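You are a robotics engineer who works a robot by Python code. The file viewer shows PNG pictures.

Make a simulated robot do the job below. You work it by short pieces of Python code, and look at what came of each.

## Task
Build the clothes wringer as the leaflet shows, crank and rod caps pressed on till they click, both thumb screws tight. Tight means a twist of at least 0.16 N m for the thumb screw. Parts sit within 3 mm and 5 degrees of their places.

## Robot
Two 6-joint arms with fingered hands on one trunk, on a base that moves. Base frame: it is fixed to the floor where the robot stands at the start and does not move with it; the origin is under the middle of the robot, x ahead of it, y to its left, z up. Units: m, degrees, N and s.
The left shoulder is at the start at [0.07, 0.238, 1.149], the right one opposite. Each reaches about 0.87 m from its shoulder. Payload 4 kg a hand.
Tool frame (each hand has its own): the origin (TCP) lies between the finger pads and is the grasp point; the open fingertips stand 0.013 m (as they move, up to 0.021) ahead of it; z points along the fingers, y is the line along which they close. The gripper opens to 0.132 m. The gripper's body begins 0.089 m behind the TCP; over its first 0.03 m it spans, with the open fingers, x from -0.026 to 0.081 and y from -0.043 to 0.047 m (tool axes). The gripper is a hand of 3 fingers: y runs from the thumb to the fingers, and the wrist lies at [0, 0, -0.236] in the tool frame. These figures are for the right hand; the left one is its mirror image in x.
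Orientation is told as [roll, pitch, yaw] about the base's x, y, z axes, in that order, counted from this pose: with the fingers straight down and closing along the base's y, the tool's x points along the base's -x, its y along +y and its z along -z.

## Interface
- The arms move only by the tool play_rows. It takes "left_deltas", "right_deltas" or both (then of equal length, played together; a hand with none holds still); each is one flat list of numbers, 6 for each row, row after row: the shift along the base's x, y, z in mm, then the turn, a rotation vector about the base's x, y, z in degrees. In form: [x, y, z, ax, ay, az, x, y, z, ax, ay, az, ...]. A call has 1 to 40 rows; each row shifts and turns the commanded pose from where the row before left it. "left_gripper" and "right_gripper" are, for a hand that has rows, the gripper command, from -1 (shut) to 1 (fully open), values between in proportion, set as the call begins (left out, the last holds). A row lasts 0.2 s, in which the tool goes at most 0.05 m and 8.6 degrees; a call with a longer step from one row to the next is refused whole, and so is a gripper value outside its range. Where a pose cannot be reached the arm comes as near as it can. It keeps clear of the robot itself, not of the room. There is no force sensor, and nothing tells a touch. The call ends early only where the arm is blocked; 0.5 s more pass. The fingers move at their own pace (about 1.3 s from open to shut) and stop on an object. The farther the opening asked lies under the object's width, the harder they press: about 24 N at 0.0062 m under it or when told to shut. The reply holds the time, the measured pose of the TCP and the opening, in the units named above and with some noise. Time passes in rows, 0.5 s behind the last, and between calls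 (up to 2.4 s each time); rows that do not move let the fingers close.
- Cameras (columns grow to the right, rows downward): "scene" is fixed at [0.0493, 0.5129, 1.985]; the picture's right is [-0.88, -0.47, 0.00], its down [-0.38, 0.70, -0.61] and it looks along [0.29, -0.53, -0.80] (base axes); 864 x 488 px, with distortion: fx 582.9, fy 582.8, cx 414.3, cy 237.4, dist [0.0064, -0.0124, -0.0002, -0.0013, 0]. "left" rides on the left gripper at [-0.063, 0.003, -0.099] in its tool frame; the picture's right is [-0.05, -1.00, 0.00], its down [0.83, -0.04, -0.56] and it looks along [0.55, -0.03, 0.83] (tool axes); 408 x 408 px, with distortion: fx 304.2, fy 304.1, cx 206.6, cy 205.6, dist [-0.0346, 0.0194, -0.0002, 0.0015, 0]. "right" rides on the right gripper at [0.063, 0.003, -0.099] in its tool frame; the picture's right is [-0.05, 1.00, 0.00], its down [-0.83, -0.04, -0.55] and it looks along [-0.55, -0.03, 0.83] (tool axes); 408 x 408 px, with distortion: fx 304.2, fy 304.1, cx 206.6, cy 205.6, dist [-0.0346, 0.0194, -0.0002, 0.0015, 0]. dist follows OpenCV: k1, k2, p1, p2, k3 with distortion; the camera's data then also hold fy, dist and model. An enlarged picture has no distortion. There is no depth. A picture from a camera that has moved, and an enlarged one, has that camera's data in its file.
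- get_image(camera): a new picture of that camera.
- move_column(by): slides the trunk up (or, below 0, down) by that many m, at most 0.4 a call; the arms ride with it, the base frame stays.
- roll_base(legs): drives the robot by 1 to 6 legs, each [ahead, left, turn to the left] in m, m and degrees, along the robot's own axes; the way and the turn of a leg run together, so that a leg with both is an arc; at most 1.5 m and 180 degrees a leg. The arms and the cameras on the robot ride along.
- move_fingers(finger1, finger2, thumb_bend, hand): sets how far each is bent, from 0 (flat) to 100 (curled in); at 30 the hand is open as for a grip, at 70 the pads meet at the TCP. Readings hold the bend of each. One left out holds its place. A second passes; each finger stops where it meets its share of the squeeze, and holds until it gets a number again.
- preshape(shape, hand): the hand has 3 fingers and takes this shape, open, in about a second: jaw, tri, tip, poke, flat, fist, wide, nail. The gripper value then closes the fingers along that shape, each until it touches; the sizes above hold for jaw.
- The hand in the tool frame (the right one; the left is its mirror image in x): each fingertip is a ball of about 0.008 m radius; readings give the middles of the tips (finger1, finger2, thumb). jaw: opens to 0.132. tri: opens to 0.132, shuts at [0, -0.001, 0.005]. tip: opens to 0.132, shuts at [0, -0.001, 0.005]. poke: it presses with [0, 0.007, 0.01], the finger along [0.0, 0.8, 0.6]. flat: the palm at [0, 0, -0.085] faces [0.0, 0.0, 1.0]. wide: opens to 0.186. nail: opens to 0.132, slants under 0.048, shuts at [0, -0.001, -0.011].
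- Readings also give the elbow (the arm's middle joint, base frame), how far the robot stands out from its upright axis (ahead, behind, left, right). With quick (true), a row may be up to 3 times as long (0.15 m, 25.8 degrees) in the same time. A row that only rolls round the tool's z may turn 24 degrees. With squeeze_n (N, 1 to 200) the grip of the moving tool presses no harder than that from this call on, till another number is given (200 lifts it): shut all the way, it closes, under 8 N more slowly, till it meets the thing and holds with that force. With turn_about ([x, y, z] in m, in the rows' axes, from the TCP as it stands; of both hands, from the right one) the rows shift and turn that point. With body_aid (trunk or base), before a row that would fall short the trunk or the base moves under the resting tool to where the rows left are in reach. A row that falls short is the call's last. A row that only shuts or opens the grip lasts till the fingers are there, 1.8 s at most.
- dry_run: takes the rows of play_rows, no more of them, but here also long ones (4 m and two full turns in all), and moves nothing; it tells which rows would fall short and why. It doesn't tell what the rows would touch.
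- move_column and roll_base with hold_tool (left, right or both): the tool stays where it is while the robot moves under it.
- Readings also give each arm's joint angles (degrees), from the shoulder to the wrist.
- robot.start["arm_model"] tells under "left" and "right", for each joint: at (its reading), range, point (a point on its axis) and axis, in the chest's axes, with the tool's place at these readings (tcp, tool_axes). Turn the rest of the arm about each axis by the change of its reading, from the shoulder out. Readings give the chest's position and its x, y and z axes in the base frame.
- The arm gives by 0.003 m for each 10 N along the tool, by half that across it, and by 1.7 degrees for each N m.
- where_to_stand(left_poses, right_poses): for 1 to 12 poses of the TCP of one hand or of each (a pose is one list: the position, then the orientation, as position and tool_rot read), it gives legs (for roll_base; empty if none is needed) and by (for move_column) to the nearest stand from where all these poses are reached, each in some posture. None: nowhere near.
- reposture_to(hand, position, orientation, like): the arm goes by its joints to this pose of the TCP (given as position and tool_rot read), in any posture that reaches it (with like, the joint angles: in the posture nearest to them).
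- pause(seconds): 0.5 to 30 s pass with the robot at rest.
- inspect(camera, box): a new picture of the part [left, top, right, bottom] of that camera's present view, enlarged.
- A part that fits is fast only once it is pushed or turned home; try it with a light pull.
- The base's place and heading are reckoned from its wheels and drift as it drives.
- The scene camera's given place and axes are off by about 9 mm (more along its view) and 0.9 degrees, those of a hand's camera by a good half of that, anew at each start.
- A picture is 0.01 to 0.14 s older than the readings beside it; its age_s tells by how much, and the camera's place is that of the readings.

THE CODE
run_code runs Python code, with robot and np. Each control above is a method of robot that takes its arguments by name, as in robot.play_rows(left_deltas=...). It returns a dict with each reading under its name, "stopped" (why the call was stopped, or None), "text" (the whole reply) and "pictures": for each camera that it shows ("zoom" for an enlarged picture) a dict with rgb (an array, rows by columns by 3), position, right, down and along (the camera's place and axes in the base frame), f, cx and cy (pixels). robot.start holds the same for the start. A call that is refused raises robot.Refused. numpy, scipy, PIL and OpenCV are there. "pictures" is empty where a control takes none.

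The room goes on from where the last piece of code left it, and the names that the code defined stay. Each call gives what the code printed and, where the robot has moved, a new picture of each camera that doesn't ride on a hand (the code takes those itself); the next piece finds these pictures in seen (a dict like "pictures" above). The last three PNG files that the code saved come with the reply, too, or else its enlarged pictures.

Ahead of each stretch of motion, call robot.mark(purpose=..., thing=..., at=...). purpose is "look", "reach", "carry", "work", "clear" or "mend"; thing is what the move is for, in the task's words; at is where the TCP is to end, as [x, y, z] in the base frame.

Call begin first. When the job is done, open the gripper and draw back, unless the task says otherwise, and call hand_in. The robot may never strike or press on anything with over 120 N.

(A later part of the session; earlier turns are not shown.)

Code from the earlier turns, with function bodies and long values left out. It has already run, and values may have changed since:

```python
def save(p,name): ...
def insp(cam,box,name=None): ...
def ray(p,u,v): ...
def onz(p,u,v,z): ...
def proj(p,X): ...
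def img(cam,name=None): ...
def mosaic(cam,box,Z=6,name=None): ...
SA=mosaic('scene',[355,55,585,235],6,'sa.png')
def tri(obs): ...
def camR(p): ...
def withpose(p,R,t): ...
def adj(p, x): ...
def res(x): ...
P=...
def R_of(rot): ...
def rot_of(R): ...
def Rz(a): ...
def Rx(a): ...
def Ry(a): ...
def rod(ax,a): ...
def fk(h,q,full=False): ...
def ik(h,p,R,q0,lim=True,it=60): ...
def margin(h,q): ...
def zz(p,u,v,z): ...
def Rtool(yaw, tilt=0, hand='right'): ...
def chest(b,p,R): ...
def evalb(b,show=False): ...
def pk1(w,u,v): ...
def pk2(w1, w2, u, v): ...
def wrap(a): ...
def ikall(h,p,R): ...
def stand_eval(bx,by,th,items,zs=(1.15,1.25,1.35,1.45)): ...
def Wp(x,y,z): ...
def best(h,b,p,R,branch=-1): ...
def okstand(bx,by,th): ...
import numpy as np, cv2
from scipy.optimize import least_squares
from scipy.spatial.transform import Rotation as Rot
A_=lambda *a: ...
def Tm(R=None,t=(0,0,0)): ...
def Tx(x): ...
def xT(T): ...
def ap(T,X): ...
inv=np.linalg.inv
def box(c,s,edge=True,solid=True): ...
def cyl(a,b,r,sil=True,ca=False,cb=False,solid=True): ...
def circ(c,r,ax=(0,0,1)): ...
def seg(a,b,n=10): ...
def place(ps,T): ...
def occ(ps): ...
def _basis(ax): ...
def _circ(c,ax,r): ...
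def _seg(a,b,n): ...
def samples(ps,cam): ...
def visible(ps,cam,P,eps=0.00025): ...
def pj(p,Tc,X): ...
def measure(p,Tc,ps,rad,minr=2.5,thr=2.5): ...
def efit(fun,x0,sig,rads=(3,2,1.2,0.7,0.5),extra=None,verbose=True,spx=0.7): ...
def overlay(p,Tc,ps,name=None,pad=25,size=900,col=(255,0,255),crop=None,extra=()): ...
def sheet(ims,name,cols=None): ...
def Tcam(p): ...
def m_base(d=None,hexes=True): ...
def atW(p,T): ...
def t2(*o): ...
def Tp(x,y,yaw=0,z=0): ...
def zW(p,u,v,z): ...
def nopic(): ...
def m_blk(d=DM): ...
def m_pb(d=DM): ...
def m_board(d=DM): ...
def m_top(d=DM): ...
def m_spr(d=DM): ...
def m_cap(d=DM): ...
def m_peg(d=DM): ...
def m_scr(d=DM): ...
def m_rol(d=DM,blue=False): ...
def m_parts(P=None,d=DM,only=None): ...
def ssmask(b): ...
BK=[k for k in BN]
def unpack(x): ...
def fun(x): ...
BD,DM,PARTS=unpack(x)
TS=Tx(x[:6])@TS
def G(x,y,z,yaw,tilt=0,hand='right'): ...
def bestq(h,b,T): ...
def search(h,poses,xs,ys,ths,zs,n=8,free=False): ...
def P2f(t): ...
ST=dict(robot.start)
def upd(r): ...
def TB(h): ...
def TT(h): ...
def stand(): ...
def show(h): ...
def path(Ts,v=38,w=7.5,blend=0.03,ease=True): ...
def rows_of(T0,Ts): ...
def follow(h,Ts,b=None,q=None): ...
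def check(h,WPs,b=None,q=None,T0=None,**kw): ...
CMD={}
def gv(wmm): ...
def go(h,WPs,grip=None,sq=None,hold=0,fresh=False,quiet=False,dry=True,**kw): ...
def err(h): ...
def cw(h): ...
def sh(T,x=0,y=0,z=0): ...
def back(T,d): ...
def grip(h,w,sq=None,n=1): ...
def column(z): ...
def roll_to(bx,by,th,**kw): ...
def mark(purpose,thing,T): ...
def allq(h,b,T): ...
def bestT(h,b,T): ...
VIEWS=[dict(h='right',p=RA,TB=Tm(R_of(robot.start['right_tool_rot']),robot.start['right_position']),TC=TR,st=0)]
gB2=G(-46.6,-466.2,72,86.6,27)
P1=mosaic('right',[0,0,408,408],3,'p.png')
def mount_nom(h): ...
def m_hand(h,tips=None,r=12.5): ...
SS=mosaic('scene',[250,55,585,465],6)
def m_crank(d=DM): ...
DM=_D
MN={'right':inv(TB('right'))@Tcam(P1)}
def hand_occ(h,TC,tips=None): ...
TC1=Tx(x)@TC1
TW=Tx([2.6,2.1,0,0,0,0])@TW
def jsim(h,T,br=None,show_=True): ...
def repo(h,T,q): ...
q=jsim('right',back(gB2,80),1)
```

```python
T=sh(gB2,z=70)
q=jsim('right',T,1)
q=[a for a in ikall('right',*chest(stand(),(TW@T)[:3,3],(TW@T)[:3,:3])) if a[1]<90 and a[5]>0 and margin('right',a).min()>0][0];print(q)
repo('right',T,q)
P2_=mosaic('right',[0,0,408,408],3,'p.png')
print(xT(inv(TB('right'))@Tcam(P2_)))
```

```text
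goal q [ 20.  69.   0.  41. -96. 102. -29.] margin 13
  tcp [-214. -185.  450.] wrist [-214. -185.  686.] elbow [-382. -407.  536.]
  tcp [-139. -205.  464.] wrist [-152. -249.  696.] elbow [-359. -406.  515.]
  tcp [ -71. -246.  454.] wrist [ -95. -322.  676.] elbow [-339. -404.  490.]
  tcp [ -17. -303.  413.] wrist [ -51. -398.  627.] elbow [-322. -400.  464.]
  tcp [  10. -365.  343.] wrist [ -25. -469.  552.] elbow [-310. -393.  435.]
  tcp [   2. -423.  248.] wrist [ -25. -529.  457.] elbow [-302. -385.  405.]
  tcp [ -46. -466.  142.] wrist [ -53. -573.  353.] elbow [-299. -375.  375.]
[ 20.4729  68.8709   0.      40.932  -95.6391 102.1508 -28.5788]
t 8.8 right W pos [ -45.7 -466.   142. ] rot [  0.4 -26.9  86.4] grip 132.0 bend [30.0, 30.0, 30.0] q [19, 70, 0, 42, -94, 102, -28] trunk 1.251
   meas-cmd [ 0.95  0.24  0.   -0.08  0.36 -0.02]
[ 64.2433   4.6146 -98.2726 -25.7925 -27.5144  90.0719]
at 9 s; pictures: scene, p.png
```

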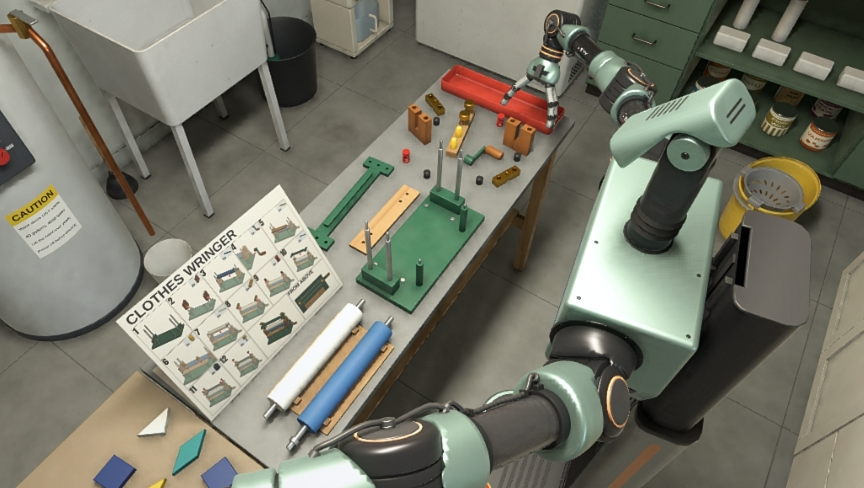

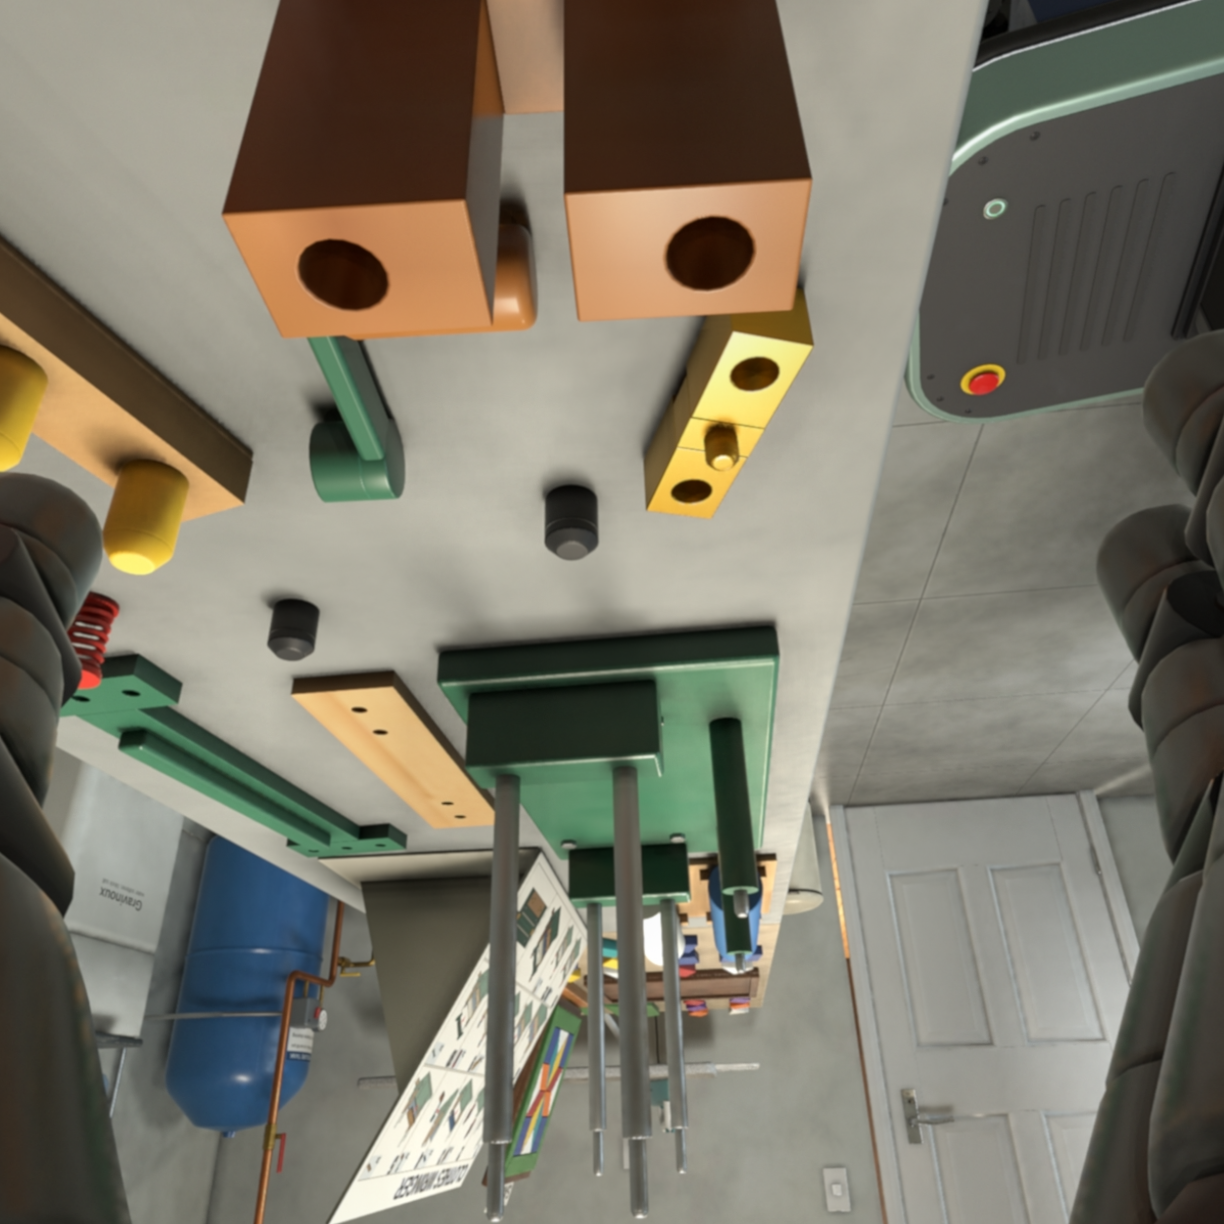

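```python
MC={'right':inv(inv(TW)@Tcam(P1))@TC1}     # correction of the stated camera pose
def reg(h,p,ps,T0=None,rads=(6,4,2.5,1.5,0.9,0.6),sig=(5,5,5,1,1,1),tips=None):
    T0=inv(TW)@Tcam(p)@MC[h] if T0 is None else T0
    x,sd=efit(lambda x:[(p,T0@Tx(x),ps+hand_occ(h,T0@Tx(x),tips))],np.zeros(6),sig,rads=rads); print('reg',np.round(x,2),'sd',np.round(sd,2)); return T0@Tx(x)
TC2=reg('right',P2_,m_base()+m_parts())
VIEWS.append(dict(h='right',p=P2_,TB=TB('right'),TC=TC2,st=1))
PK=list(PARTS);DK=[k for k in DM if k not in('cH','gH','tB','uT','uE')]
def unpack(x):
    i=24;d=dict(zip(BK,x[i:i+len(BK)]));i+=len(BK);dm=dict(DM,**dict(zip(DK,x[i:i+len(DK)])));i+=len(DK)
    P={k:[PARTS[k][0],*x[i+3*j:i+3*j+3],dm['Rz'] if k in('white','blue') else dm['uR'] if k=='crank' else PARTS[k][4]] for j,k in enumerate(PK)}
    return d,dm,P
HO=[hand_occ('right',v['TC']) for v in VIEWS]
def fun(x):
    d,dm,P=unpack(x); ps=m_base(d)+m_parts(P,dm)
    return [(SS,Tx(x[:6])@TS,ps)]+[(v['p'],Tx(x[6+6*i:12+6*i])@v['TC'],ps+HO[i]) for i,v in enumerate(VIEWS)]
SS['mask']=[(0,0,380,1180)]
x0=np.r_[np.zeros(24),[BD[k] for k in BK],[DM[k] for k in DK],np.ravel([PARTS[k][1:4] for k in PK])]
sig=np.r_[([3]*3+[.5]*3)*4,[0 if k in('ry','ht','pinh') else 1 for k in BK],[2]*len(DK),np.ravel([[3,3,0 if k[:3] in('spr','cap','peg','scr') else 2] for k in PK])]
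x,sd=efit(fun,x0,sig,rads=(1.8,1.2,0.8,0.5))
BD,dm,PARTS=unpack(x);DM.update(dm);TS=Tx(x[:6])@TS
for i,v in enumerate(VIEWS): v['TC']=Tx(x[6+6*i:12+6*i])@v['TC']
print(x[:24]);print({k:round(float(v),1) for k,v in BD.items()});print({k:round(float(v),1) for k,v in DM.items()})
for k,v in PARTS.items(): print(k,np.round(v[1:],1),end='; ')
for v in VIEWS: print('\n',xT(Tcam(v['p'])@inv(v['TC'])))
SH=mosaic('scene',[480,10,600,150],6)
TT2=VIEWS[2]['TC']@inv(MN['right'])
tips=ap(TT2,np.array(ST['right_fingertips']))
overlay(SH,TS,m_parts(only=['blk2']),'o.png',crop=[0,0,720,840],size=1100,extra=list(tips)+list(tips+0.008*TT2[:3,2]))
```

```text
fit n,med px: [(585, 1.28)]
reg [-1.03  5.89 -9.02  0.64  0.24  0.4 ] sd [0.22 0.27 0.35 0.04 0.03 0.05]
fit n,med px: [(2696, 0.26), (1397, 0.28), (2009, 0.37), (569, 1.11)]
[-0.0326 -0.1016  0.3928  0.0138  0.0347 -0.0029 -0.1516 -0.1047  0.4854 -0.0261  0.0932 -0.0302 -0.1261 -0.1141  0.4189 -0.0211  0.0688 -0.0231  0.1399
 -0.8441  0.3339 -0.0231  0.0427  0.003 ]
{'rx': 28.0, 'ry': 150.0, 'rr': 5.8, 'hs': 210.4, 'tr': 3.4, 'ht': 236.0, 'px': -78.1, 'py': 100.1, 'pr': 8.6, 'ph': 107.0, 'pinr': 3.5, 'pinh': 118.0, 'hx': 40.9, 'hy': 114.8, 'hz': 23.7, 'hr': 6.1, 'ped': 59.1}
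{'bL': 83.7, 'bW': 23.8, 'bH': 89.3, 'bS': 13.6, 'bD': 49.3, 'bh': 6.3, 'pL': 83.5, 'pW': 23.5, 'pH': 21.3, 'ph': 6.5, 'dL': 249.6, 'dW': 53.6, 'dH': 9.2, 'dh': 3.8, 'd2': 67.4, 'tL': 83.8, 'tW': 35.7, 'tH': 11.2, 'th': 3.7, 'tB': 36.0, 'sr': 10.8, 'sH': 35.2, 'cr': 9.7, 'cH': 17.0, 'gr': 9.9, 'gH': 44.0, 'kr': 15.4, 'k0': 47.7, 'k1': 62.1, 'RR': 23.9, 'RL': 269.1, 'Rz': 30.8, 'Ra': 6.2, 'Re': 166.7, 'uR': 12.8, 'uL': 22.6, 'uA': 74.4, 'uT': 8.0, 'uH': 11.6, 'uE': 52.0}
blk1 [ 218.6 -349.1  -19.8    0. ]; blk2 [ -46.4 -466.5   -3.9    0. ]; pb1 [ 250.9 -485.6  -28.3    0. ]; pb2 [ -79.6 -338.7   69.     0. ]; board [113.7 -29.7   0.2   0. ]; top [230.6 -23.1   4.3   0. ]; spr1 [ 193.6 -241.6    0.     0. ]; spr2 [  43.9 -528.9    0.     0. ]; cap1 [ 109.6 -221.9    0.     0. ]; cap2 [ -24.6 -284.3    0.     0. ]; cap3 [ 206.3 -423.1    0.     0. ]; peg1 [ 100.6 -348.8    0.    18. ]; peg2 [ 113.5 -399.2    0.    18. ]; scr1 [ 125.  -447.2    0.     0. ]; scr2 [ 138.1 -498.     0.     0. ]; white [ -0.5 385.9  -0.   30.8]; blue [-81.8 385.8  -0.   30.8]; cap4 [ -69.  -425.3    0.     0. ]; crank [  48.2 -331.7   -4.5   12.8]; 
 [ 460.8274 -278.4074  777.4815   -0.2898    0.588    -5.1998]

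 [ 462.3758 -277.1227  776.4168   -0.2706    0.606    -5.1517]

 [ 470.1716 -267.459   771.7298   -0.149    -0.795    -5.321 ]
at 9 s; pictures: o.png
```

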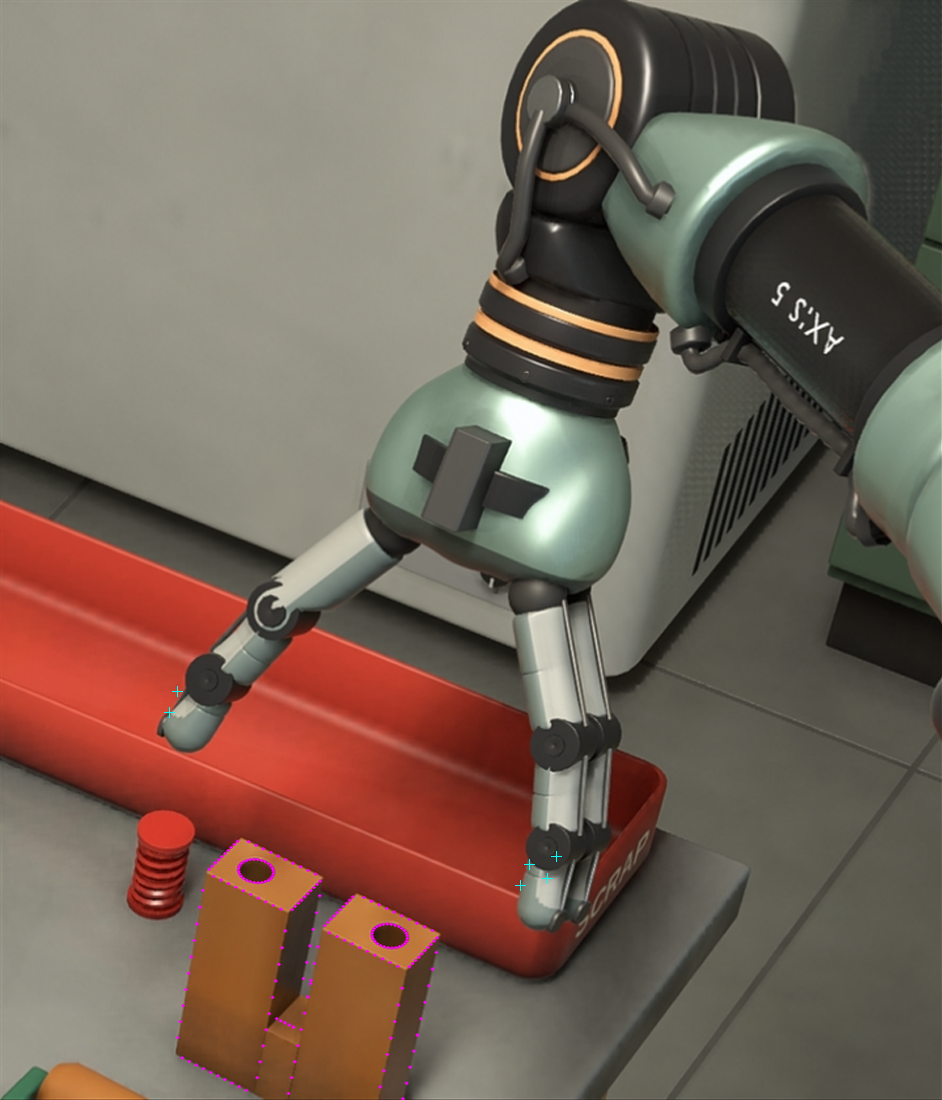

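```python
def pnp(p,T0,pts):
    X=np.array([a for a,b in pts])/1e3;U=np.array([b for a,b in pts],float)
    s=least_squares(lambda x:np.r_[(pj(p,T0@Tx(x),X)[0]-U).ravel(),x[:3]/10,x[3:]/2],np.zeros(6)); print('pnp',np.round(s.x,2),'res',np.round(s.fun[:-6],1)); return T0@Tx(s.x)
Tb=Tp(*PARTS['blk2'][1:]);f=lambda *v:ap(Tb,A_(*v)/1e3)*1e3
T0=inv(TW)@Tcam(P2_)@MC['right']
TC2=pnp(P2_,T0,[(f(42,-12,89),(223,213)),(f(-42,-12,89),(811,179)),(f(42,12,89),(281,336)),(f(28,0,89),(343,274)),(f(-28,0,89),(710,253)),((28,-150,210),(497,1140)),((-28,-150,210),(637,1136)),((-28,150,210),(680,1128)),((-78,-100,107),(739,891)),((113.7,-129.7,9),(360,710))])
TC2=reg('right',P2_,m_base()+m_parts(),TC2,rads=(1.5,1,0.7,0.5))
print(xT(Tcam(P2_)@inv(TC2)))
TT2=TC2@inv(MN['right']);tips=ap(TT2,np.array(ST['right_fingertips']))
sheet([overlay(P2_,TC2,m_base()+m_parts()+hand_occ('right',TC2),size=1000),overlay(SH,TS,m_parts(only=['blk2']),crop=[80,400,520,840],size=500,extra=list(tips))],'o.png')
```

```text
pnp [11.54  8.34  3.07  0.22 -0.22 -0.15] res [-1.7 -0.7  0.4 -2.   2.2  2.   1.4  0.6 -1.7  0.6 -0.6  0.8 -0.8  0.4 -0.9 -0.1  0.5 -1.2  0.8 -0.4]
fit n,med px: [(1496, 0.45)]
reg [-0.48 -0.59  0.7  -0.14  0.11  0.12] sd [0.08 0.1  0.14 0.02 0.02 0.02]
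[ 476.2838 -284.0098  770.6841   -0.646    -0.1267   -5.2012]
at 9 s; pictures: o.png
```

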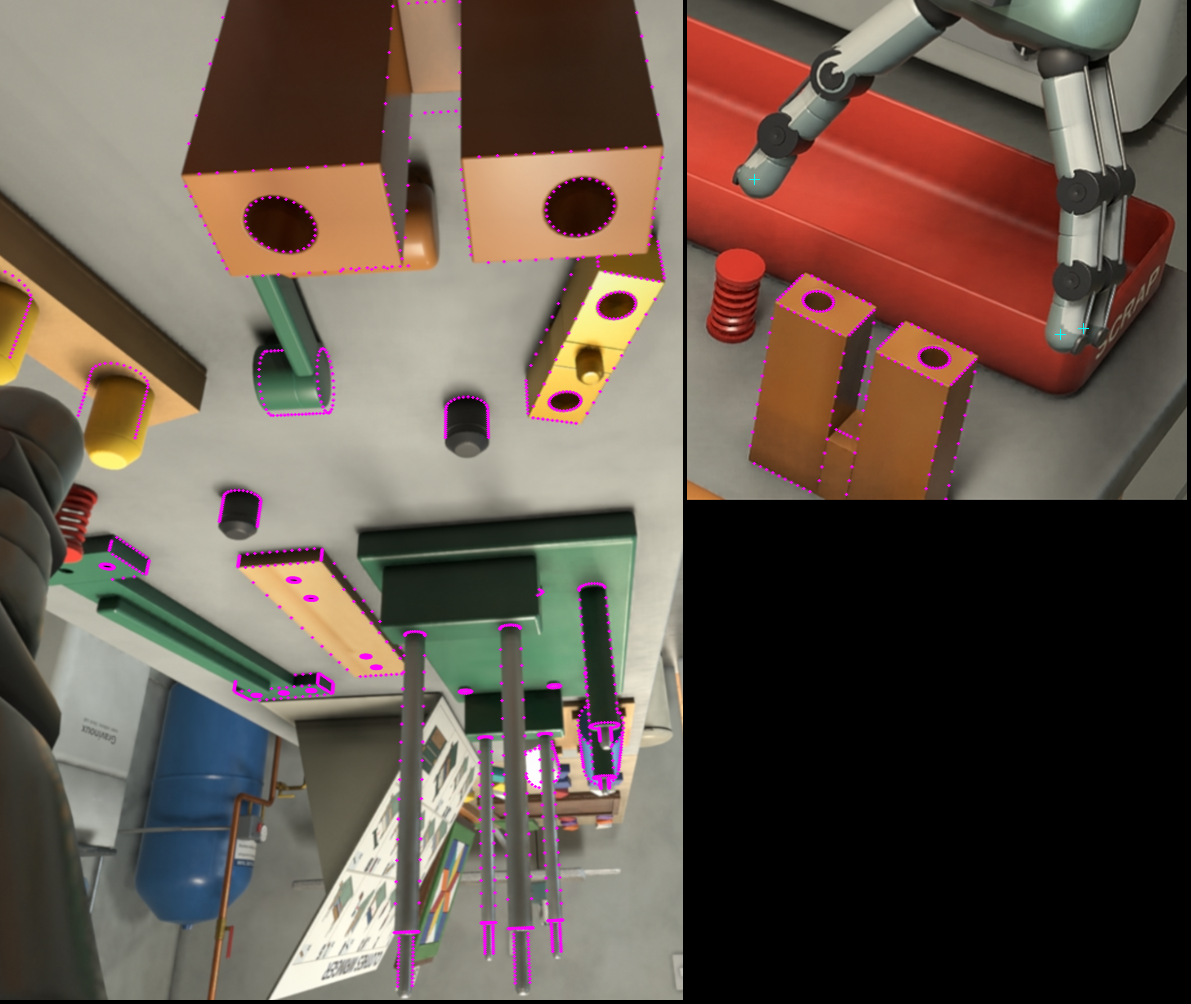

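```python
VIEWS[2]['TC']=TC2
DM['bD']=54
HO=[hand_occ('right',v['TC']) for v in VIEWS]
for k in ('peg1','peg2'): PARTS[k][4]=20
x0=np.r_[np.zeros(24),[BD[k] for k in BK],[DM[k] for k in DK],np.ravel([PARTS[k][1:4] for k in PK])]
x,sd=efit(fun,x0,sig,rads=(1.8,1.2,0.8,0.5))
BD,dm,PARTS=unpack(x);DM.update(dm);TS=Tx(x[:6])@TS
for i,v in enumerate(VIEWS): v['TC']=Tx(x[6+6*i:12+6*i])@v['TC']
print(x[:24]);print({k:round(float(v),1) for k,v in BD.items()});print({k:round(float(v),1) for k,v in DM.items()})
for k,v in PARTS.items(): print(k,np.round(v[1:],1),end='; ')
print()
for v in VIEWS:
    Tt=v['TC']@inv(MN['right']);Tr=inv(TW)@Tcam(v['p'])@inv(MN['right'])
    print('seen',Tt[:3,3]*1e3,rot_of(Tt[:3,:3]),'read',Tr[:3,3]*1e3,rot_of(Tr[:3,:3]),'diff in tool',xT(inv(Tr)@Tt))
print(ST['text'])
b=stand();p,R=fk('right',np.array(ST['right_joint angles']));print(np.array(ST['chest axes']).T@p+ST['chest position'],rot_of(np.array(ST['chest axes']).T@R))
nopic()
```

```text
fit n,med px: [(2703, 0.25), (1398, 0.27), (2019, 0.39), (1521, 0.38)]
[-0.0495  0.1945  0.5275  0.0162 -0.0148  0.0093  0.0999 -0.007   0.228  -0.002   0.0072 -0.0159  0.0433 -0.0212  0.2684 -0.0084 -0.0003 -0.0081  0.0788
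 -0.2036  0.1348 -0.0169 -0.0301  0.0022]
{'rx': 28.0, 'ry': 150.0, 'rr': 5.8, 'hs': 210.6, 'tr': 3.4, 'ht': 236.0, 'px': -78.1, 'py': 100.1, 'pr': 8.6, 'ph': 107.5, 'pinr': 3.5, 'pinh': 118.0, 'hx': 40.9, 'hy': 114.8, 'hz': 24.1, 'hr': 6.1, 'ped': 59.4}
{'bL': 83.7, 'bW': 23.7, 'bH': 89.4, 'bS': 13.8, 'bD': 56.7, 'bh': 6.5, 'pL': 83.5, 'pW': 23.5, 'pH': 21.4, 'ph': 6.5, 'dL': 249.6, 'dW': 53.5, 'dH': 9.3, 'dh': 3.8, 'd2': 67.5, 'tL': 83.8, 'tW': 35.7, 'tH': 11.3, 'th': 3.7, 'tB': 36.0, 'sr': 10.8, 'sH': 35.3, 'cr': 9.7, 'cH': 17.0, 'gr': 9.9, 'gH': 44.0, 'kr': 15.4, 'k0': 48.2, 'k1': 62.6, 'RR': 23.9, 'RL': 269.1, 'Rz': 31.5, 'Ra': 6.2, 'Re': 166.7, 'uR': 13.0, 'uL': 23.5, 'uA': 73.8, 'uT': 8.0, 'uH': 11.7, 'uE': 52.0}
blk1 [ 218.8 -349.2  -19.8    0. ]; blk2 [ -46.4 -466.6   -4.     0. ]; pb1 [ 251.2 -485.8  -28.3    0. ]; pb2 [ -79.5 -338.8   69.     0. ]; board [113.9 -29.8   0.2   0. ]; top [230.8 -23.1   4.3   0. ]; spr1 [ 193.9 -241.7    0.     0. ]; spr2 [  44.1 -529.1    0.     0. ]; cap1 [ 109.8 -222.     0.     0. ]; cap2 [ -24.5 -284.4    0.     0. ]; cap3 [ 206.6 -423.3    0.     0. ]; peg1 [ 100.7 -348.9    0.    20. ]; peg2 [ 112.8 -397.2    0.    20. ]; scr1 [ 125.  -447.1    0.     0. ]; scr2 [ 138.  -497.7    0.     0. ]; white [ -0.6 386.1  -0.   31.5]; blue [-81.9 386.   -0.   31.5]; cap4 [ -68.9 -425.5    0.     0. ]; crank [  49.5 -331.7   -3.8   13. ]; 
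seen [-196.4493 -107.5811  346.0518] [ 0.0052 -0.5045  5.3108] read [-198.0849 -110.9323  346.3173] [-0.2549  0.0891  5.5277] diff in tool [-1.9512  3.1793  0.2484 -0.2593 -0.5931  0.2182]
seen [-211.9657 -182.8375  448.2593] [ 0.0767 -0.536  10.443 ] read [-210.4927 -184.5825  447.9959] [-0.1  0.1 10.7] diff in tool [ 1.1238  1.9877 -0.2649 -0.1757 -0.6359  0.2571]
seen [ -58.4695 -459.7225  145.4237] [  0.4557 -27.608   86.0407] read [ -46.7575 -466.769   141.3279] [  0.2667 -26.9955  86.3238] diff in tool [-7.4558 12.1433 -0.7419 -0.0592 -0.614   0.2477]
time: 8.8
left_position: [0.3655, 0.6016, 1.2257]
left_tool_rot: [0.1, 0.2, 5.2]
left_grip_width: 0.1322
left_shape: jaw
left_bend: [30.0, 30.0, 30.0]
left_fingertips: [[-0.0116, 0.0743, 0.0054], [0.0125, 0.0739, 0.0052], [-0.0004, -0.0747, 0.0037]]
left_joint angles: [-37.1, 134.7, 0.0, 37.1, 145.3, -94.8, 55.2]
left_elbow: [0.1384, 0.3881, 1.414]
right_position: [0.3773, -0.734, 0.9215]
right_tool_rot: [0.4, -26.9, 81.0]
right_grip_width: 0.132
right_shape: jaw
right_bend: [30.0, 30.0, 30.0]
right_fingertips: [[0.0119, 0.074, 0.0051], [-0.0116, 0.0732, 0.0052], [-0.0003, -0.0747, 0.0037]]
right_joint angles: [18.8, 69.8, 0.0, 41.9, -93.8, 101.7, -27.9]
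right_elbow: [0.1326, -0.6199, 1.1545]
trunk travel left (down, up): [-0.697, 0.243]
robot x, y, heading: [-0.047, -0.0983, 5.1]
stands out: [0.567, 0.271, 0.741, 0.841]
chest position: [-0.0492, -0.0971, 1.2512]
chest axes: [[0.9959, 0.0908, -0.002], [-0.0908, 0.9959, 0.0003], [0.002, -0.0001, 1.0]]
[ 0.3752 -0.7353  0.9228] [  0.1564 -26.8897  80.8415]
at 9 s; pictures: n.png
```

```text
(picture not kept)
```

```python
def sph_circ(c,r,cam):
    v=c-cam;d=np.linalg.norm(v);v/=d;k=r/d
    return circ((c-v*r*k)*1e3,r*np.sqrt(1-k*k)*1e3,v)
tp=np.array(ST['right_fingertips'])
def m_tips(cam,tp,r=0.008): return [sph_circ(t,r,cam) for t in tp]
Mr=Tx([0,0,0,-0.17,-0.61,0.24]); M1=MN['right'].copy(); M1[:3,:3]=Mr[:3,:3]@M1[:3,:3]
ims=[overlay(P2_,M1,m_tips(M1[:3,3],tp),crop=[0,400,300,700],size=400),overlay(P2_,M1,m_tips(M1[:3,3],tp),crop=[924,330,1224,680],size=460)]
for v,p,c in ((VIEWS[0],SA,[860,660,1060,860]),(VIEWS[1],SS,[1700,230,1950,480]),(VIEWS[2],SH,[90,480,290,680]),(VIEWS[2],SH,[330,590,530,790])):
    Tt=v['TC']@inv(M1); ims.append(overlay(p,TS,m_tips(TS[:3,3],ap(Tt,tp)),crop=c,size=460))
sheet(ims,'o.png',3)
```

```text
at 9 s; pictures: o.png
```

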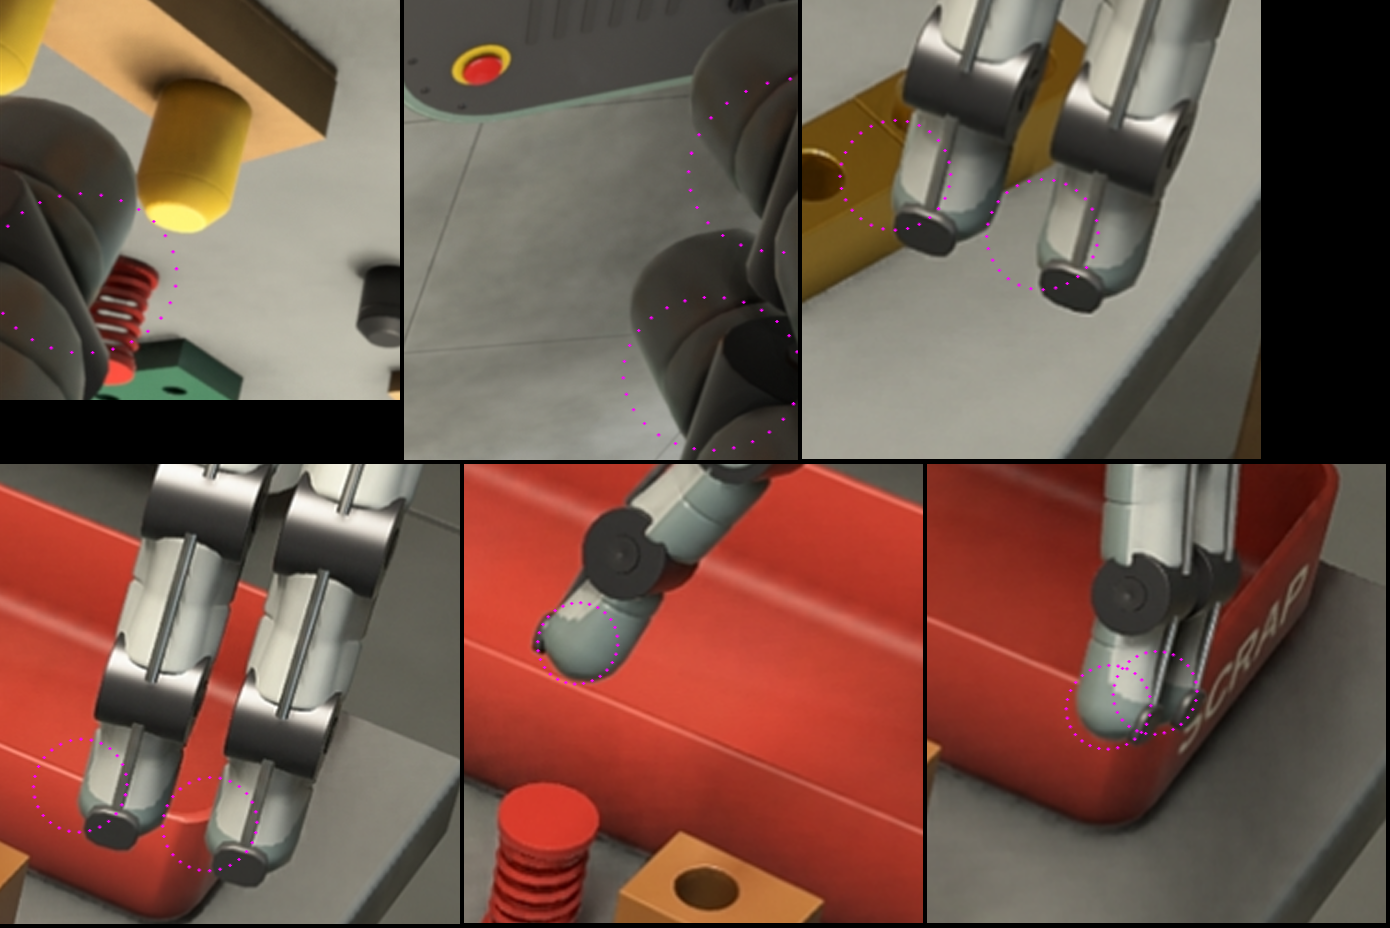

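```python
def m_tips(cam,Tt,tp,r=0.008):
    out=[]
    for t in tp:
        c=ap(Tt,t);s=np.sign(t[1]);d=Tt[:3,:3]@A_(0,np.sin(np.radians(22))*s,np.cos(np.radians(22)))
        out+=[sph_circ(c,r,cam),cyl((c-0.02*d)*1e3,(c+0.0005*d)*1e3,r*1e3+0.6,sil=False)]
    return out
def fun(x):
    M=Tm(M1[:3,:3],M1[:3,3]+x[:3]/1e3);r=x[3]/1e3
    return [(P2_,M,m_tips(M[:3,3],np.eye(4),tp,r))]+[(p,TS,m_tips(TS[:3,3],v['TC']@inv(M),tp,r)) for v,p in ((VIEWS[0],SA),(VIEWS[1],SS),(VIEWS[2],SH))]
x,sd=efit(fun,[-8,2,0,8],[4,4,4,0.5],rads=(3,2,1.5,1,0.7));print(x,sd)
V=fun(x)
ims=[overlay(*V[0],crop=[0,400,300,700],size=400),overlay(*V[0],crop=[924,330,1224,680],size=460),overlay(*V[1],crop=[860,660,1060,860],size=460),overlay(*V[2],crop=[1700,230,1950,480],size=460),overlay(*V[3],crop=[90,480,290,680],size=460),overlay(*V[3],crop=[330,590,530,790],size=460)]
sheet(ims,'o.png',3)
M2=Tm(M1[:3,:3],M1[:3,3]+x[:3]/1e3)
for v in VIEWS: print(xT(Tcam(v['p'])@inv(MN['right'])@M2@inv(v['TC'])))
```

```text
fit n,med px: [(10, 0.8), (25, 1.33), (25, 0.96), (26, 0.98)]
[-7.2729  0.1665 -1.1172  8.016 ] [0.2313 0.1957 0.5125 0.3358]
[ 473.1009 -277.9822  781.4592   -0.0884   -0.0212   -5.4221]
[ 475.9113 -275.3093  780.8822   -0.0093    0.0249   -5.3829]
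[ 477.7603 -275.8499  780.6873    0.0068    0.0948   -5.3423]
at 9 s; pictures: o.png
```

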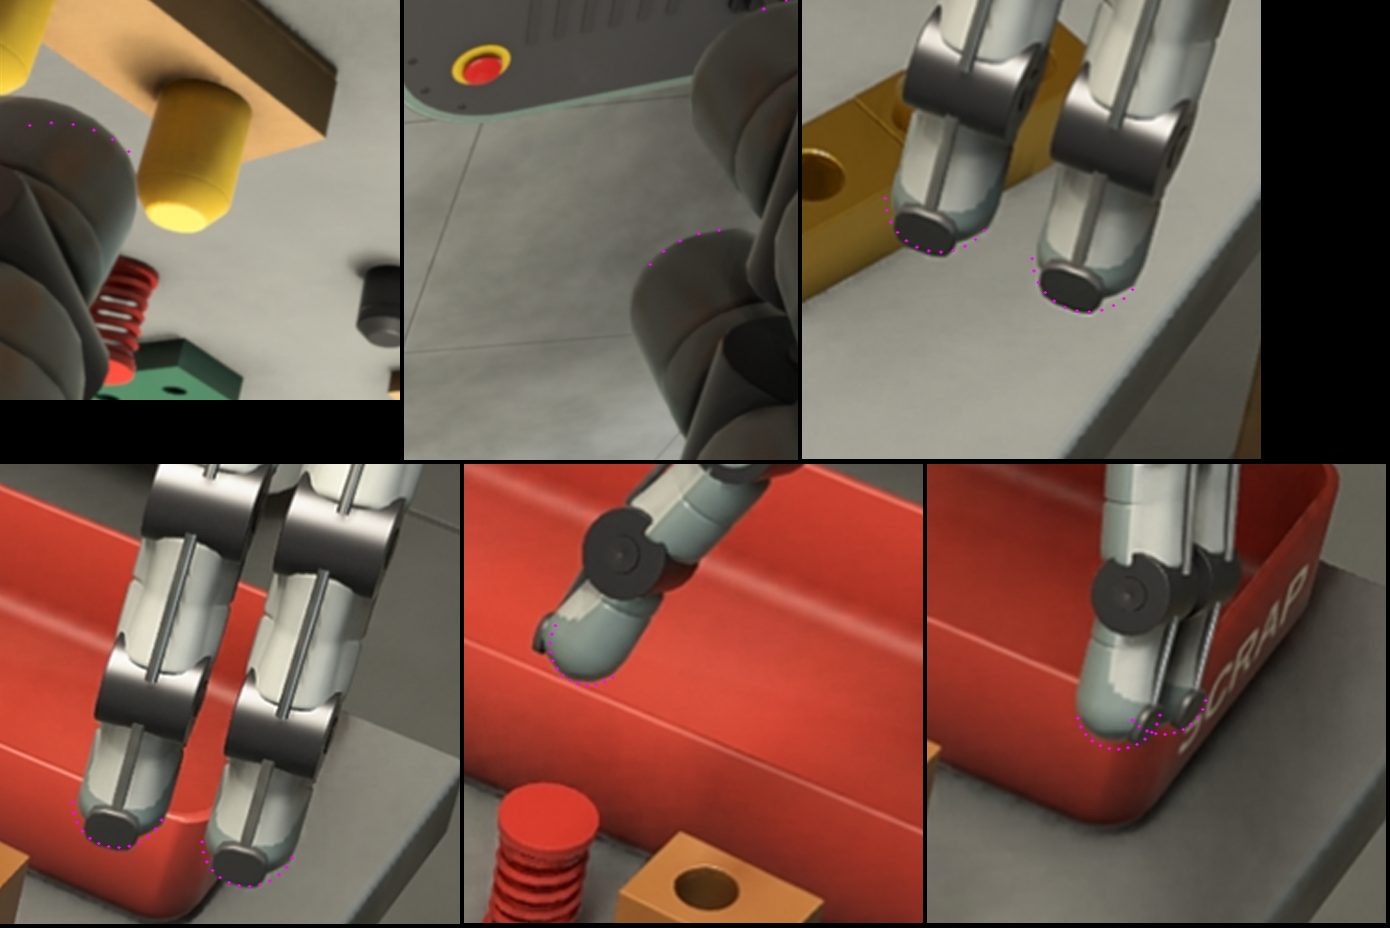

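```python
src=r'''
def rd(h,p):   # tool pose in the base frame, from reading and the picture's data
    A=TB(h);B=Tcam(p)@inv(MN[h]);return A@Tx(xT(inv(A)@B)*0.5)
STAND=[1]
def handeye(h,verbose=True):
    global TW
    V=[v for v in VIEWS if v['h']==h];sts=sorted({v['st'] for v in V});M0=MPRI[h][0]
    def tw(x,s): i=7+3*sts.index(s);return Tm(Rz(x[i+2]),(x[i]/1e3,x[i+1]/1e3,x[6]/1e3))
    def res(x):
        M=Tx(x[:6])@M0;r=list(x[:6]/MPRI[h][1])
        for v in V: r+=list(xT(inv(v['TR'])@tw(x,v['st'])@v['TC']@inv(M))/A_(.6,.6,.6,.12,.12,.12))
        return np.array(r)
    s=least_squares(res,np.r_[np.zeros(6),781,[476,-276,-5.4]*len(sts)],loss='soft_l1',f_scale=1.5)
    MT[h]=Tx(s.x[:6])@M0
    if STAND[0] in sts: TW=tw(s.x,STAND[0])
    if verbose: print('mount',np.round(s.x[:6],2),'TW',np.round(xT(TW),2),'res last',np.round((s.fun[6:].reshape(-1,6)*A_(.6,.6,.6,.12,.12,.12))[-3:],2).tolist())
def hand_occ(h,TC,tips=None): return place(m_hand(h,tips),TC@inv(MT[h]))
def addview(h,p,TC,keep=False):
    VIEWS.append(dict(h=h,p=p if keep else None,TB=TB(h),TCn=Tcam(p),TR=rd(h,p),TC=TC,st=STAND[0]));handeye(h)
def guessTC(h,p): return inv(TW)@rd(h,p)@MT[h]
def seenT(h,TC): return TC@inv(MT[h])
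def pr(n,T): print(n,np.round(T[:3,3]*1e3,2),np.round(Rot.from_matrix(T[:3,:3]).as_euler('xyz',degrees=True),2))
def prt(n,T): print(n,np.round(T[:3,3]*1e3,2),np.round(rot_of(T[:3,:3]),2))
'''
open('he.py','w').write(src); exec(src)
MPRI={'right':(M2,A_(0.8,0.8,1.2,.3,.3,.3))};MT={'right':M2}
for v in VIEWS:
    A=v['TB'];B=Tcam(v['p'])@inv(MN['right']);v['TR']=A@Tx(xT(inv(A)@B)*0.5);v['TCn']=Tcam(v['p'])
handeye('right')
prt('seen',seenT('right',VIEWS[2]['TC']));prt('read',inv(TW)@VIEWS[2]['TR'])
def GB(x,y,z,yaw,tilt=0,tipz=12,hand='right'): return back(G(x,y,z,yaw,tilt,hand),tipz)   # given by the middle of the finger balls
b=PARTS['blk2'];gB2=GB(b[1],b[2],66,b[3]+90,27)
CMD['right']=VIEWS[2]['TR']
check('right',[sh(gB2,z=35),gB2])
go('right',[sh(gB2,z=35),gB2],grip=104,v=22)
P=mosaic('right',[0,0,408,408],3)
TC=reg('right',P,m_base()+m_parts(),guessTC('right',P),rads=(2.5,1.5,1,0.6));addview('right',P,TC)
prt('seen',seenT('right',TC));prt('want',gB2);print(ST['right_fingertips'])
overlay(P,TC,m_base()+m_parts()+hand_occ('right',TC),'o.png',size=800,crop=[0,0,1224,1224]);
```

```text
mount [-0.61  0.01  0.3  -0.01 -0.01 -0.29] TW [ 476.06 -274.11  781.06    0.      0.     -5.04] res last [[-0.0, 0.0, 0.47, -0.05, 0.07, -0.0], [-0.18, -0.23, -0.55, 0.01, -0.02, -0.05], [-0.13, 0.23, 0.13, 0.04, -0.04, 0.01]]
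seen [ -58.75 -466.99  140.05] [  0.3  -26.99  85.99]
read [ -58.52 -467.19  140.11] [  0.33 -26.95  86.  ]
rows 3 min margin -99 at row 2 [41, 60, 0, 18, -119, 100, -42] max step 16 end q [41, 60, 0, 18, -119, 100, -42]
DRY: right hand would fall short: row 4 (row 4: the arm is stretched; short by 0.004 m and 0.0 degrees; the last pose is in reach with the trunk moved by -0.05 m; with body_aid the robot looks for a place from which the rows are in reach)
right fingertips at the last pose, as now bent (base frame): [[0.313, -0.737, 0.848], [0.317, -0.716, 0.859], [0.462, -0.75, 0.855]]
Traceback (most recent call last):
  File "code41", line 36, in <module>
    go('right',[sh(gB2,z=35),gB2],grip=104,v=22)
    ~~^^^^^^^^^^^^^^^^^^^^^^^^^^^^^^^^^^^^^^^^^^
RuntimeError: dry run
at 9 s; pictures: scene
```

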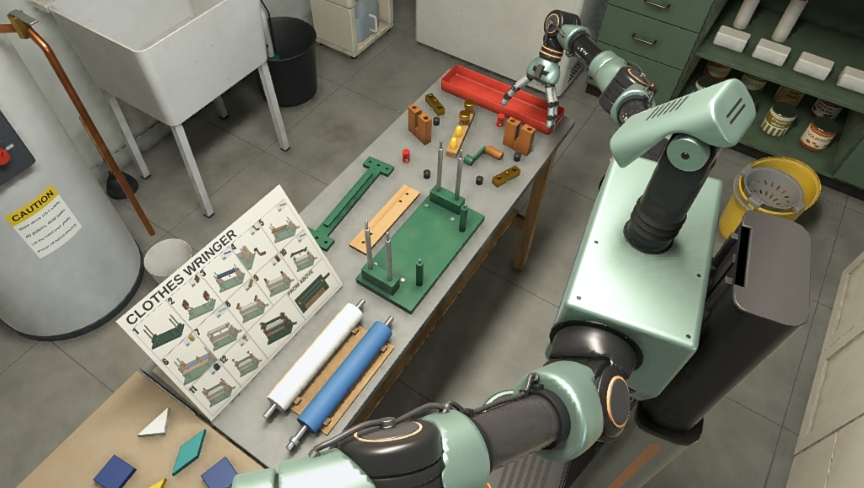

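```python
gB2=GB(b[1],b[2],70,b[3]+90,23.5)
check('right',[sh(gB2,z=35),gB2])
go('right',[sh(gB2,z=35),gB2],grip=104,v=22)
P=mosaic('right',[0,0,408,408],3)
TC=reg('right',P,m_base()+m_parts(),guessTC('right',P),rads=(2.5,1.5,1,0.6));addview('right',P,TC)
prt('seen',seenT('right',TC));prt('want',gB2);print(ST['right_fingertips'])
overlay(P,TC,m_base()+m_parts()+hand_occ('right',TC),'o.png',size=800,crop=[0,0,1224,1224]);
```

```text
rows 3 min margin 14 at row 0 [23, 67, 0, 40, -101, 101, -29] max step 7 end q [29, 61, 0, 31, -110, 97, -35]
t 10.2 right W pos [ -47.6 -471.7   82.1] rot [ -0.3 -23.3  86.2] grip 100.5 bend [40.0, 40.0, 40.0] q [27, 62, 0, 33, -108, 97, -34] trunk 1.251
   meas-cmd [-0.92 -0.33  1.14 -0.22 -0.26  0.07]
fit n,med px: [(1087, 0.41)]
reg [-0.63 -0.43  0.99 -0.25  0.12  0.02] sd [0.06 0.04 0.09 0.01 0.02 0.03]
mount [-0.69 -0.02  0.27 -0.02 -0.05 -0.24] TW [ 476.42 -274.54  781.24    0.      0.     -5.12] res last [[-0.22, -0.32, -0.7, 0.01, 0.03, -0.03], [0.15, 0.49, -0.15, 0.09, 0.0, 0.03], [-0.29, -0.15, 0.55, -0.06, -0.2, -0.04]]
seen [ -47.2  -470.74   81.21] [ -0.22 -23.62  86.32]
want [ -46.68 -471.37   81.  ] [  0.   -23.5   86.05]
[[0.0125, 0.0581, 0.006], [-0.0116, 0.0583, 0.0063], [0.0002, -0.0602, 0.0045]]
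at 10 s; pictures: scene, o.png
```

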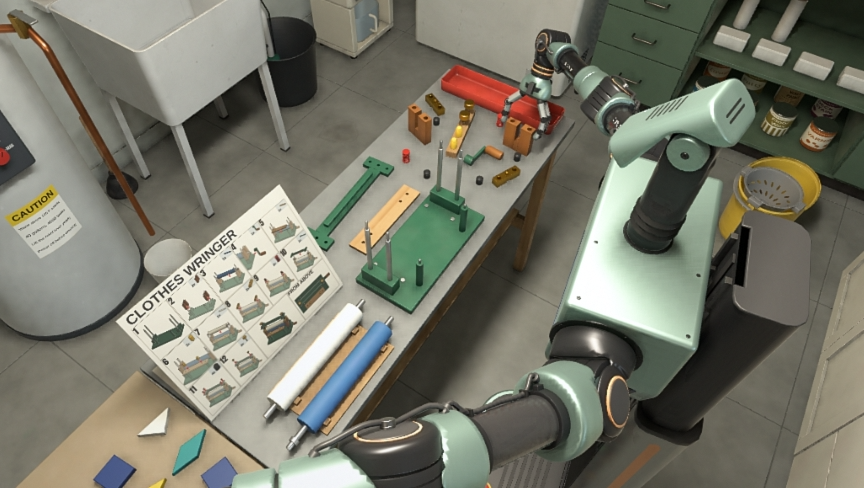

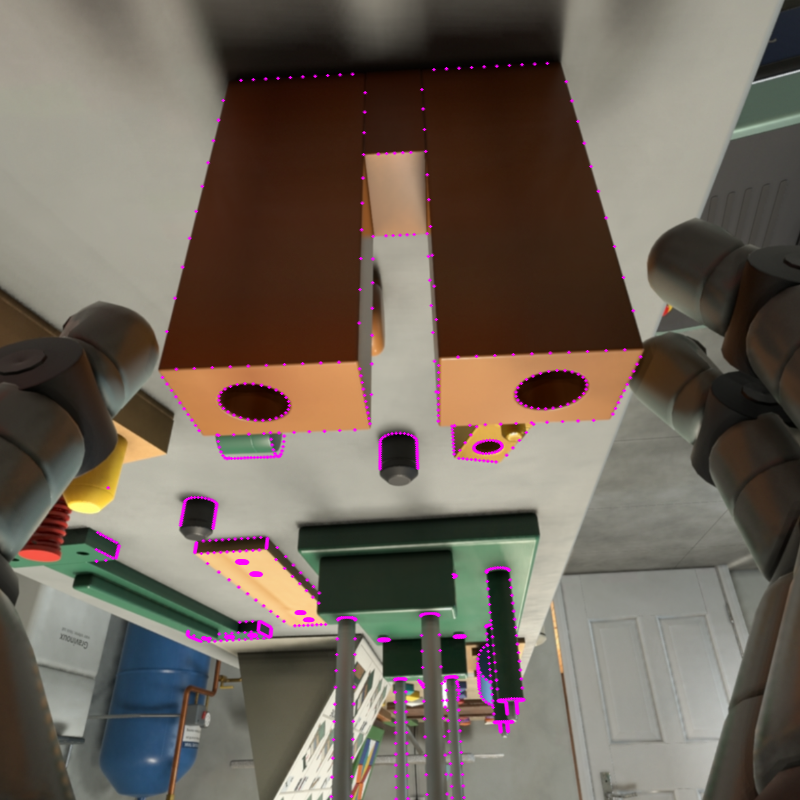

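```python
def GB(x,y,z,yaw,tilt=0,tipz=5.5,hand='right'): return back(G(x,y,z,yaw,tilt,hand),tipz)
go('right',back(cw('right'),-4.5),dry=False)
grip('right',0,sq=15)
P=mosaic('right',[0,0,408,408],3)
others=lambda *k:[n for n in PARTS if n not in k]
TC=reg('right',P,m_base()+m_parts(only=others('blk2'))+occ(m_parts(only=['blk2'])),guessTC('right',P),rads=(2.5,1.5,1,0.6));addview('right',P,TC)
def inhand(h,p,mfun,To,sig=(3,3,3,3,3,3),rads=(3,2,1.2,0.7,0.4),more=()):
    """pose of a held thing in the camera's frame"""
    x,sd=efit(lambda x:[(p,np.eye(4),place(mfun(),To@Tx(x))+hand_occ(h,np.eye(4))+list(more))],np.zeros(6),sig,rads=rads);print('in hand',np.round(x,2),'sd',np.round(sd,2));return To@Tx(x)
Oc=inhand('right',P,m_blk,inv(TC)@Tp(*PARTS['blk2'][1:]));pr('block',TC@Oc)
overlay(P,np.eye(4),place(m_blk(),Oc)+hand_occ('right',np.eye(4)),'o.png',size=700,crop=[0,0,1224,800]);
```

```text
t 10.9 right W pos [ -47.3 -469.4   77.7] rot [ -0.3 -23.4  86.2] grip 102.6 bend [39.0, 39.0, 39.0] q [26, 62, 0, 33, -108, 97, -34] trunk 1.251
   meas-cmd [-1.02 -0.11  0.96 -0.12 -0.27 -0.03]
t 12.8 right W pos [ -47.3 -469.4   77.5] rot [ -0.3 -23.4  86.2] grip 77.2 bend [47.0, 47.0, 46.0] q [26, 62, 0, 33, -108, 97, -34] trunk 1.251
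   tips [[12.1, 46.6, 5.5], [-11.9, 46.2, 5.4], [0.6, -51.3, 3.7]]
fit n,med px: [(829, 0.35)]
reg [ 0.54  0.62 -0.56  0.    0.02 -0.06] sd [0.2  0.2  0.33 0.03 0.03 0.03]
mount [-0.82  0.01  0.27 -0.02 -0.05 -0.26] TW [ 476.49 -274.4   781.09    0.      0.     -5.11] res last [[0.23, 0.29, 0.05, 0.08, 0.0, 0.04], [-0.23, -0.35, 0.75, -0.06, -0.2, -0.02], [-0.16, 0.35, -0.61, 0.01, 0.0, -0.04]]
fit n,med px: [(193, 0.37)]
in hand [ 2.7   0.27 -0.17 -0.05  0.02  0.45] sd [0.12 0.1  0.1  0.08 0.09 0.13]
block [ -43.64 -466.52   -0.17] [-0.05  0.02 -3.5 ]
at 13 s; pictures: scene, o.png
```

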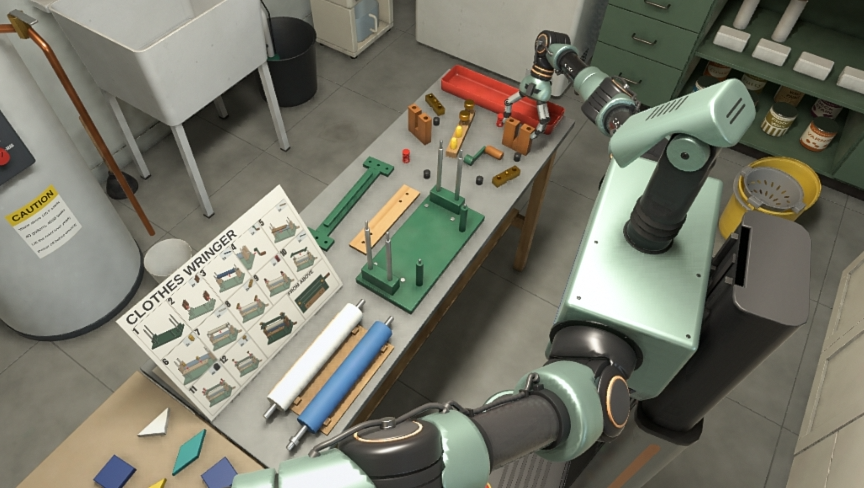

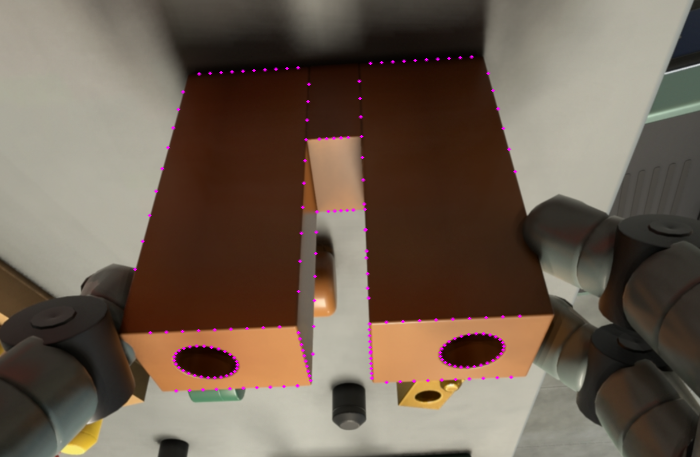

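```python
def tool_for(h,O,Oc): return O@inv(MT[h]@Oc)
H=tool_for('right',Tp(0,-150,0,246),Oc)
b=stand()[:3]+(1.35,)
print(allq('right',b,H),allq('right',b,sh(H,z=-187)))
mark('carry','bearing block',sh(H,z=-187))
column(1.35);show('right')
check('right',[sh(H,x=-10,y=-90,z=8),H])
go('right',[sh(H,x=-10,y=-90,z=8),H])
PARTS_ALL=dict(PARTS); del PARTS['blk2']
P=mosaic('right',[0,0,408,408],3)
Oc=inhand('right',P,m_blk,Oc)
TC=guessTC('right',P)
overlay(P,TC,m_base()+m_parts()+place(m_blk(),TC@Oc)+hand_occ('right',TC),'o.png',size=900,crop=[0,0,1224,1224]);
```

```text
[(6, [24, 51, 100, 79, -109, -150]), (6, [24, 51, 100, -101, 109, 30]), (-7, [-32, 129, 100, 153, -47, -179]), (18, [-32, 129, 100, -27, 47, 1])] [(4, [10, 39, 87, 62, -94, -168]), (21, [10, 39, 87, -118, 94, 12]), (-3, [-69, 141, 87, -164, -31, 140]), (-3, [-69, 141, 87, 16, 31, -40])]
t 14.5 right W pos [ -46.6 -468.9  176.2] rot [ -0.3 -23.5  86.1] grip 77.2 bend [47.0, 47.0, 46.0] q [26, 62, 0, 33, -108, 97, -34] trunk 1.350
rows 11 min margin 6 at row 10 [23, 52, 0, 100, -101, 109, 30] max step 13 end q [23, 52, 0, 100, -101, 109, 30]
t 17.8 right W pos [  -3.  -153.1  324.3] rot [ -0.1 -23.4  89.8] grip 76.7 bend [47.0, 47.0, 46.0] q [23, 52, 0, 101, -100, 109, 30] trunk 1.350
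   meas-cmd [ 0.45 -0.04  0.28 -0.14  0.26  0.08]
fit n,med px: [(188, 0.54)]
in hand [ 0.25 -0.27 -0.16  0.07 -0.02 -0.04] sd [0.13 0.1  0.11 0.09 0.09 0.14]
at 18 s; pictures: scene, o.png
```

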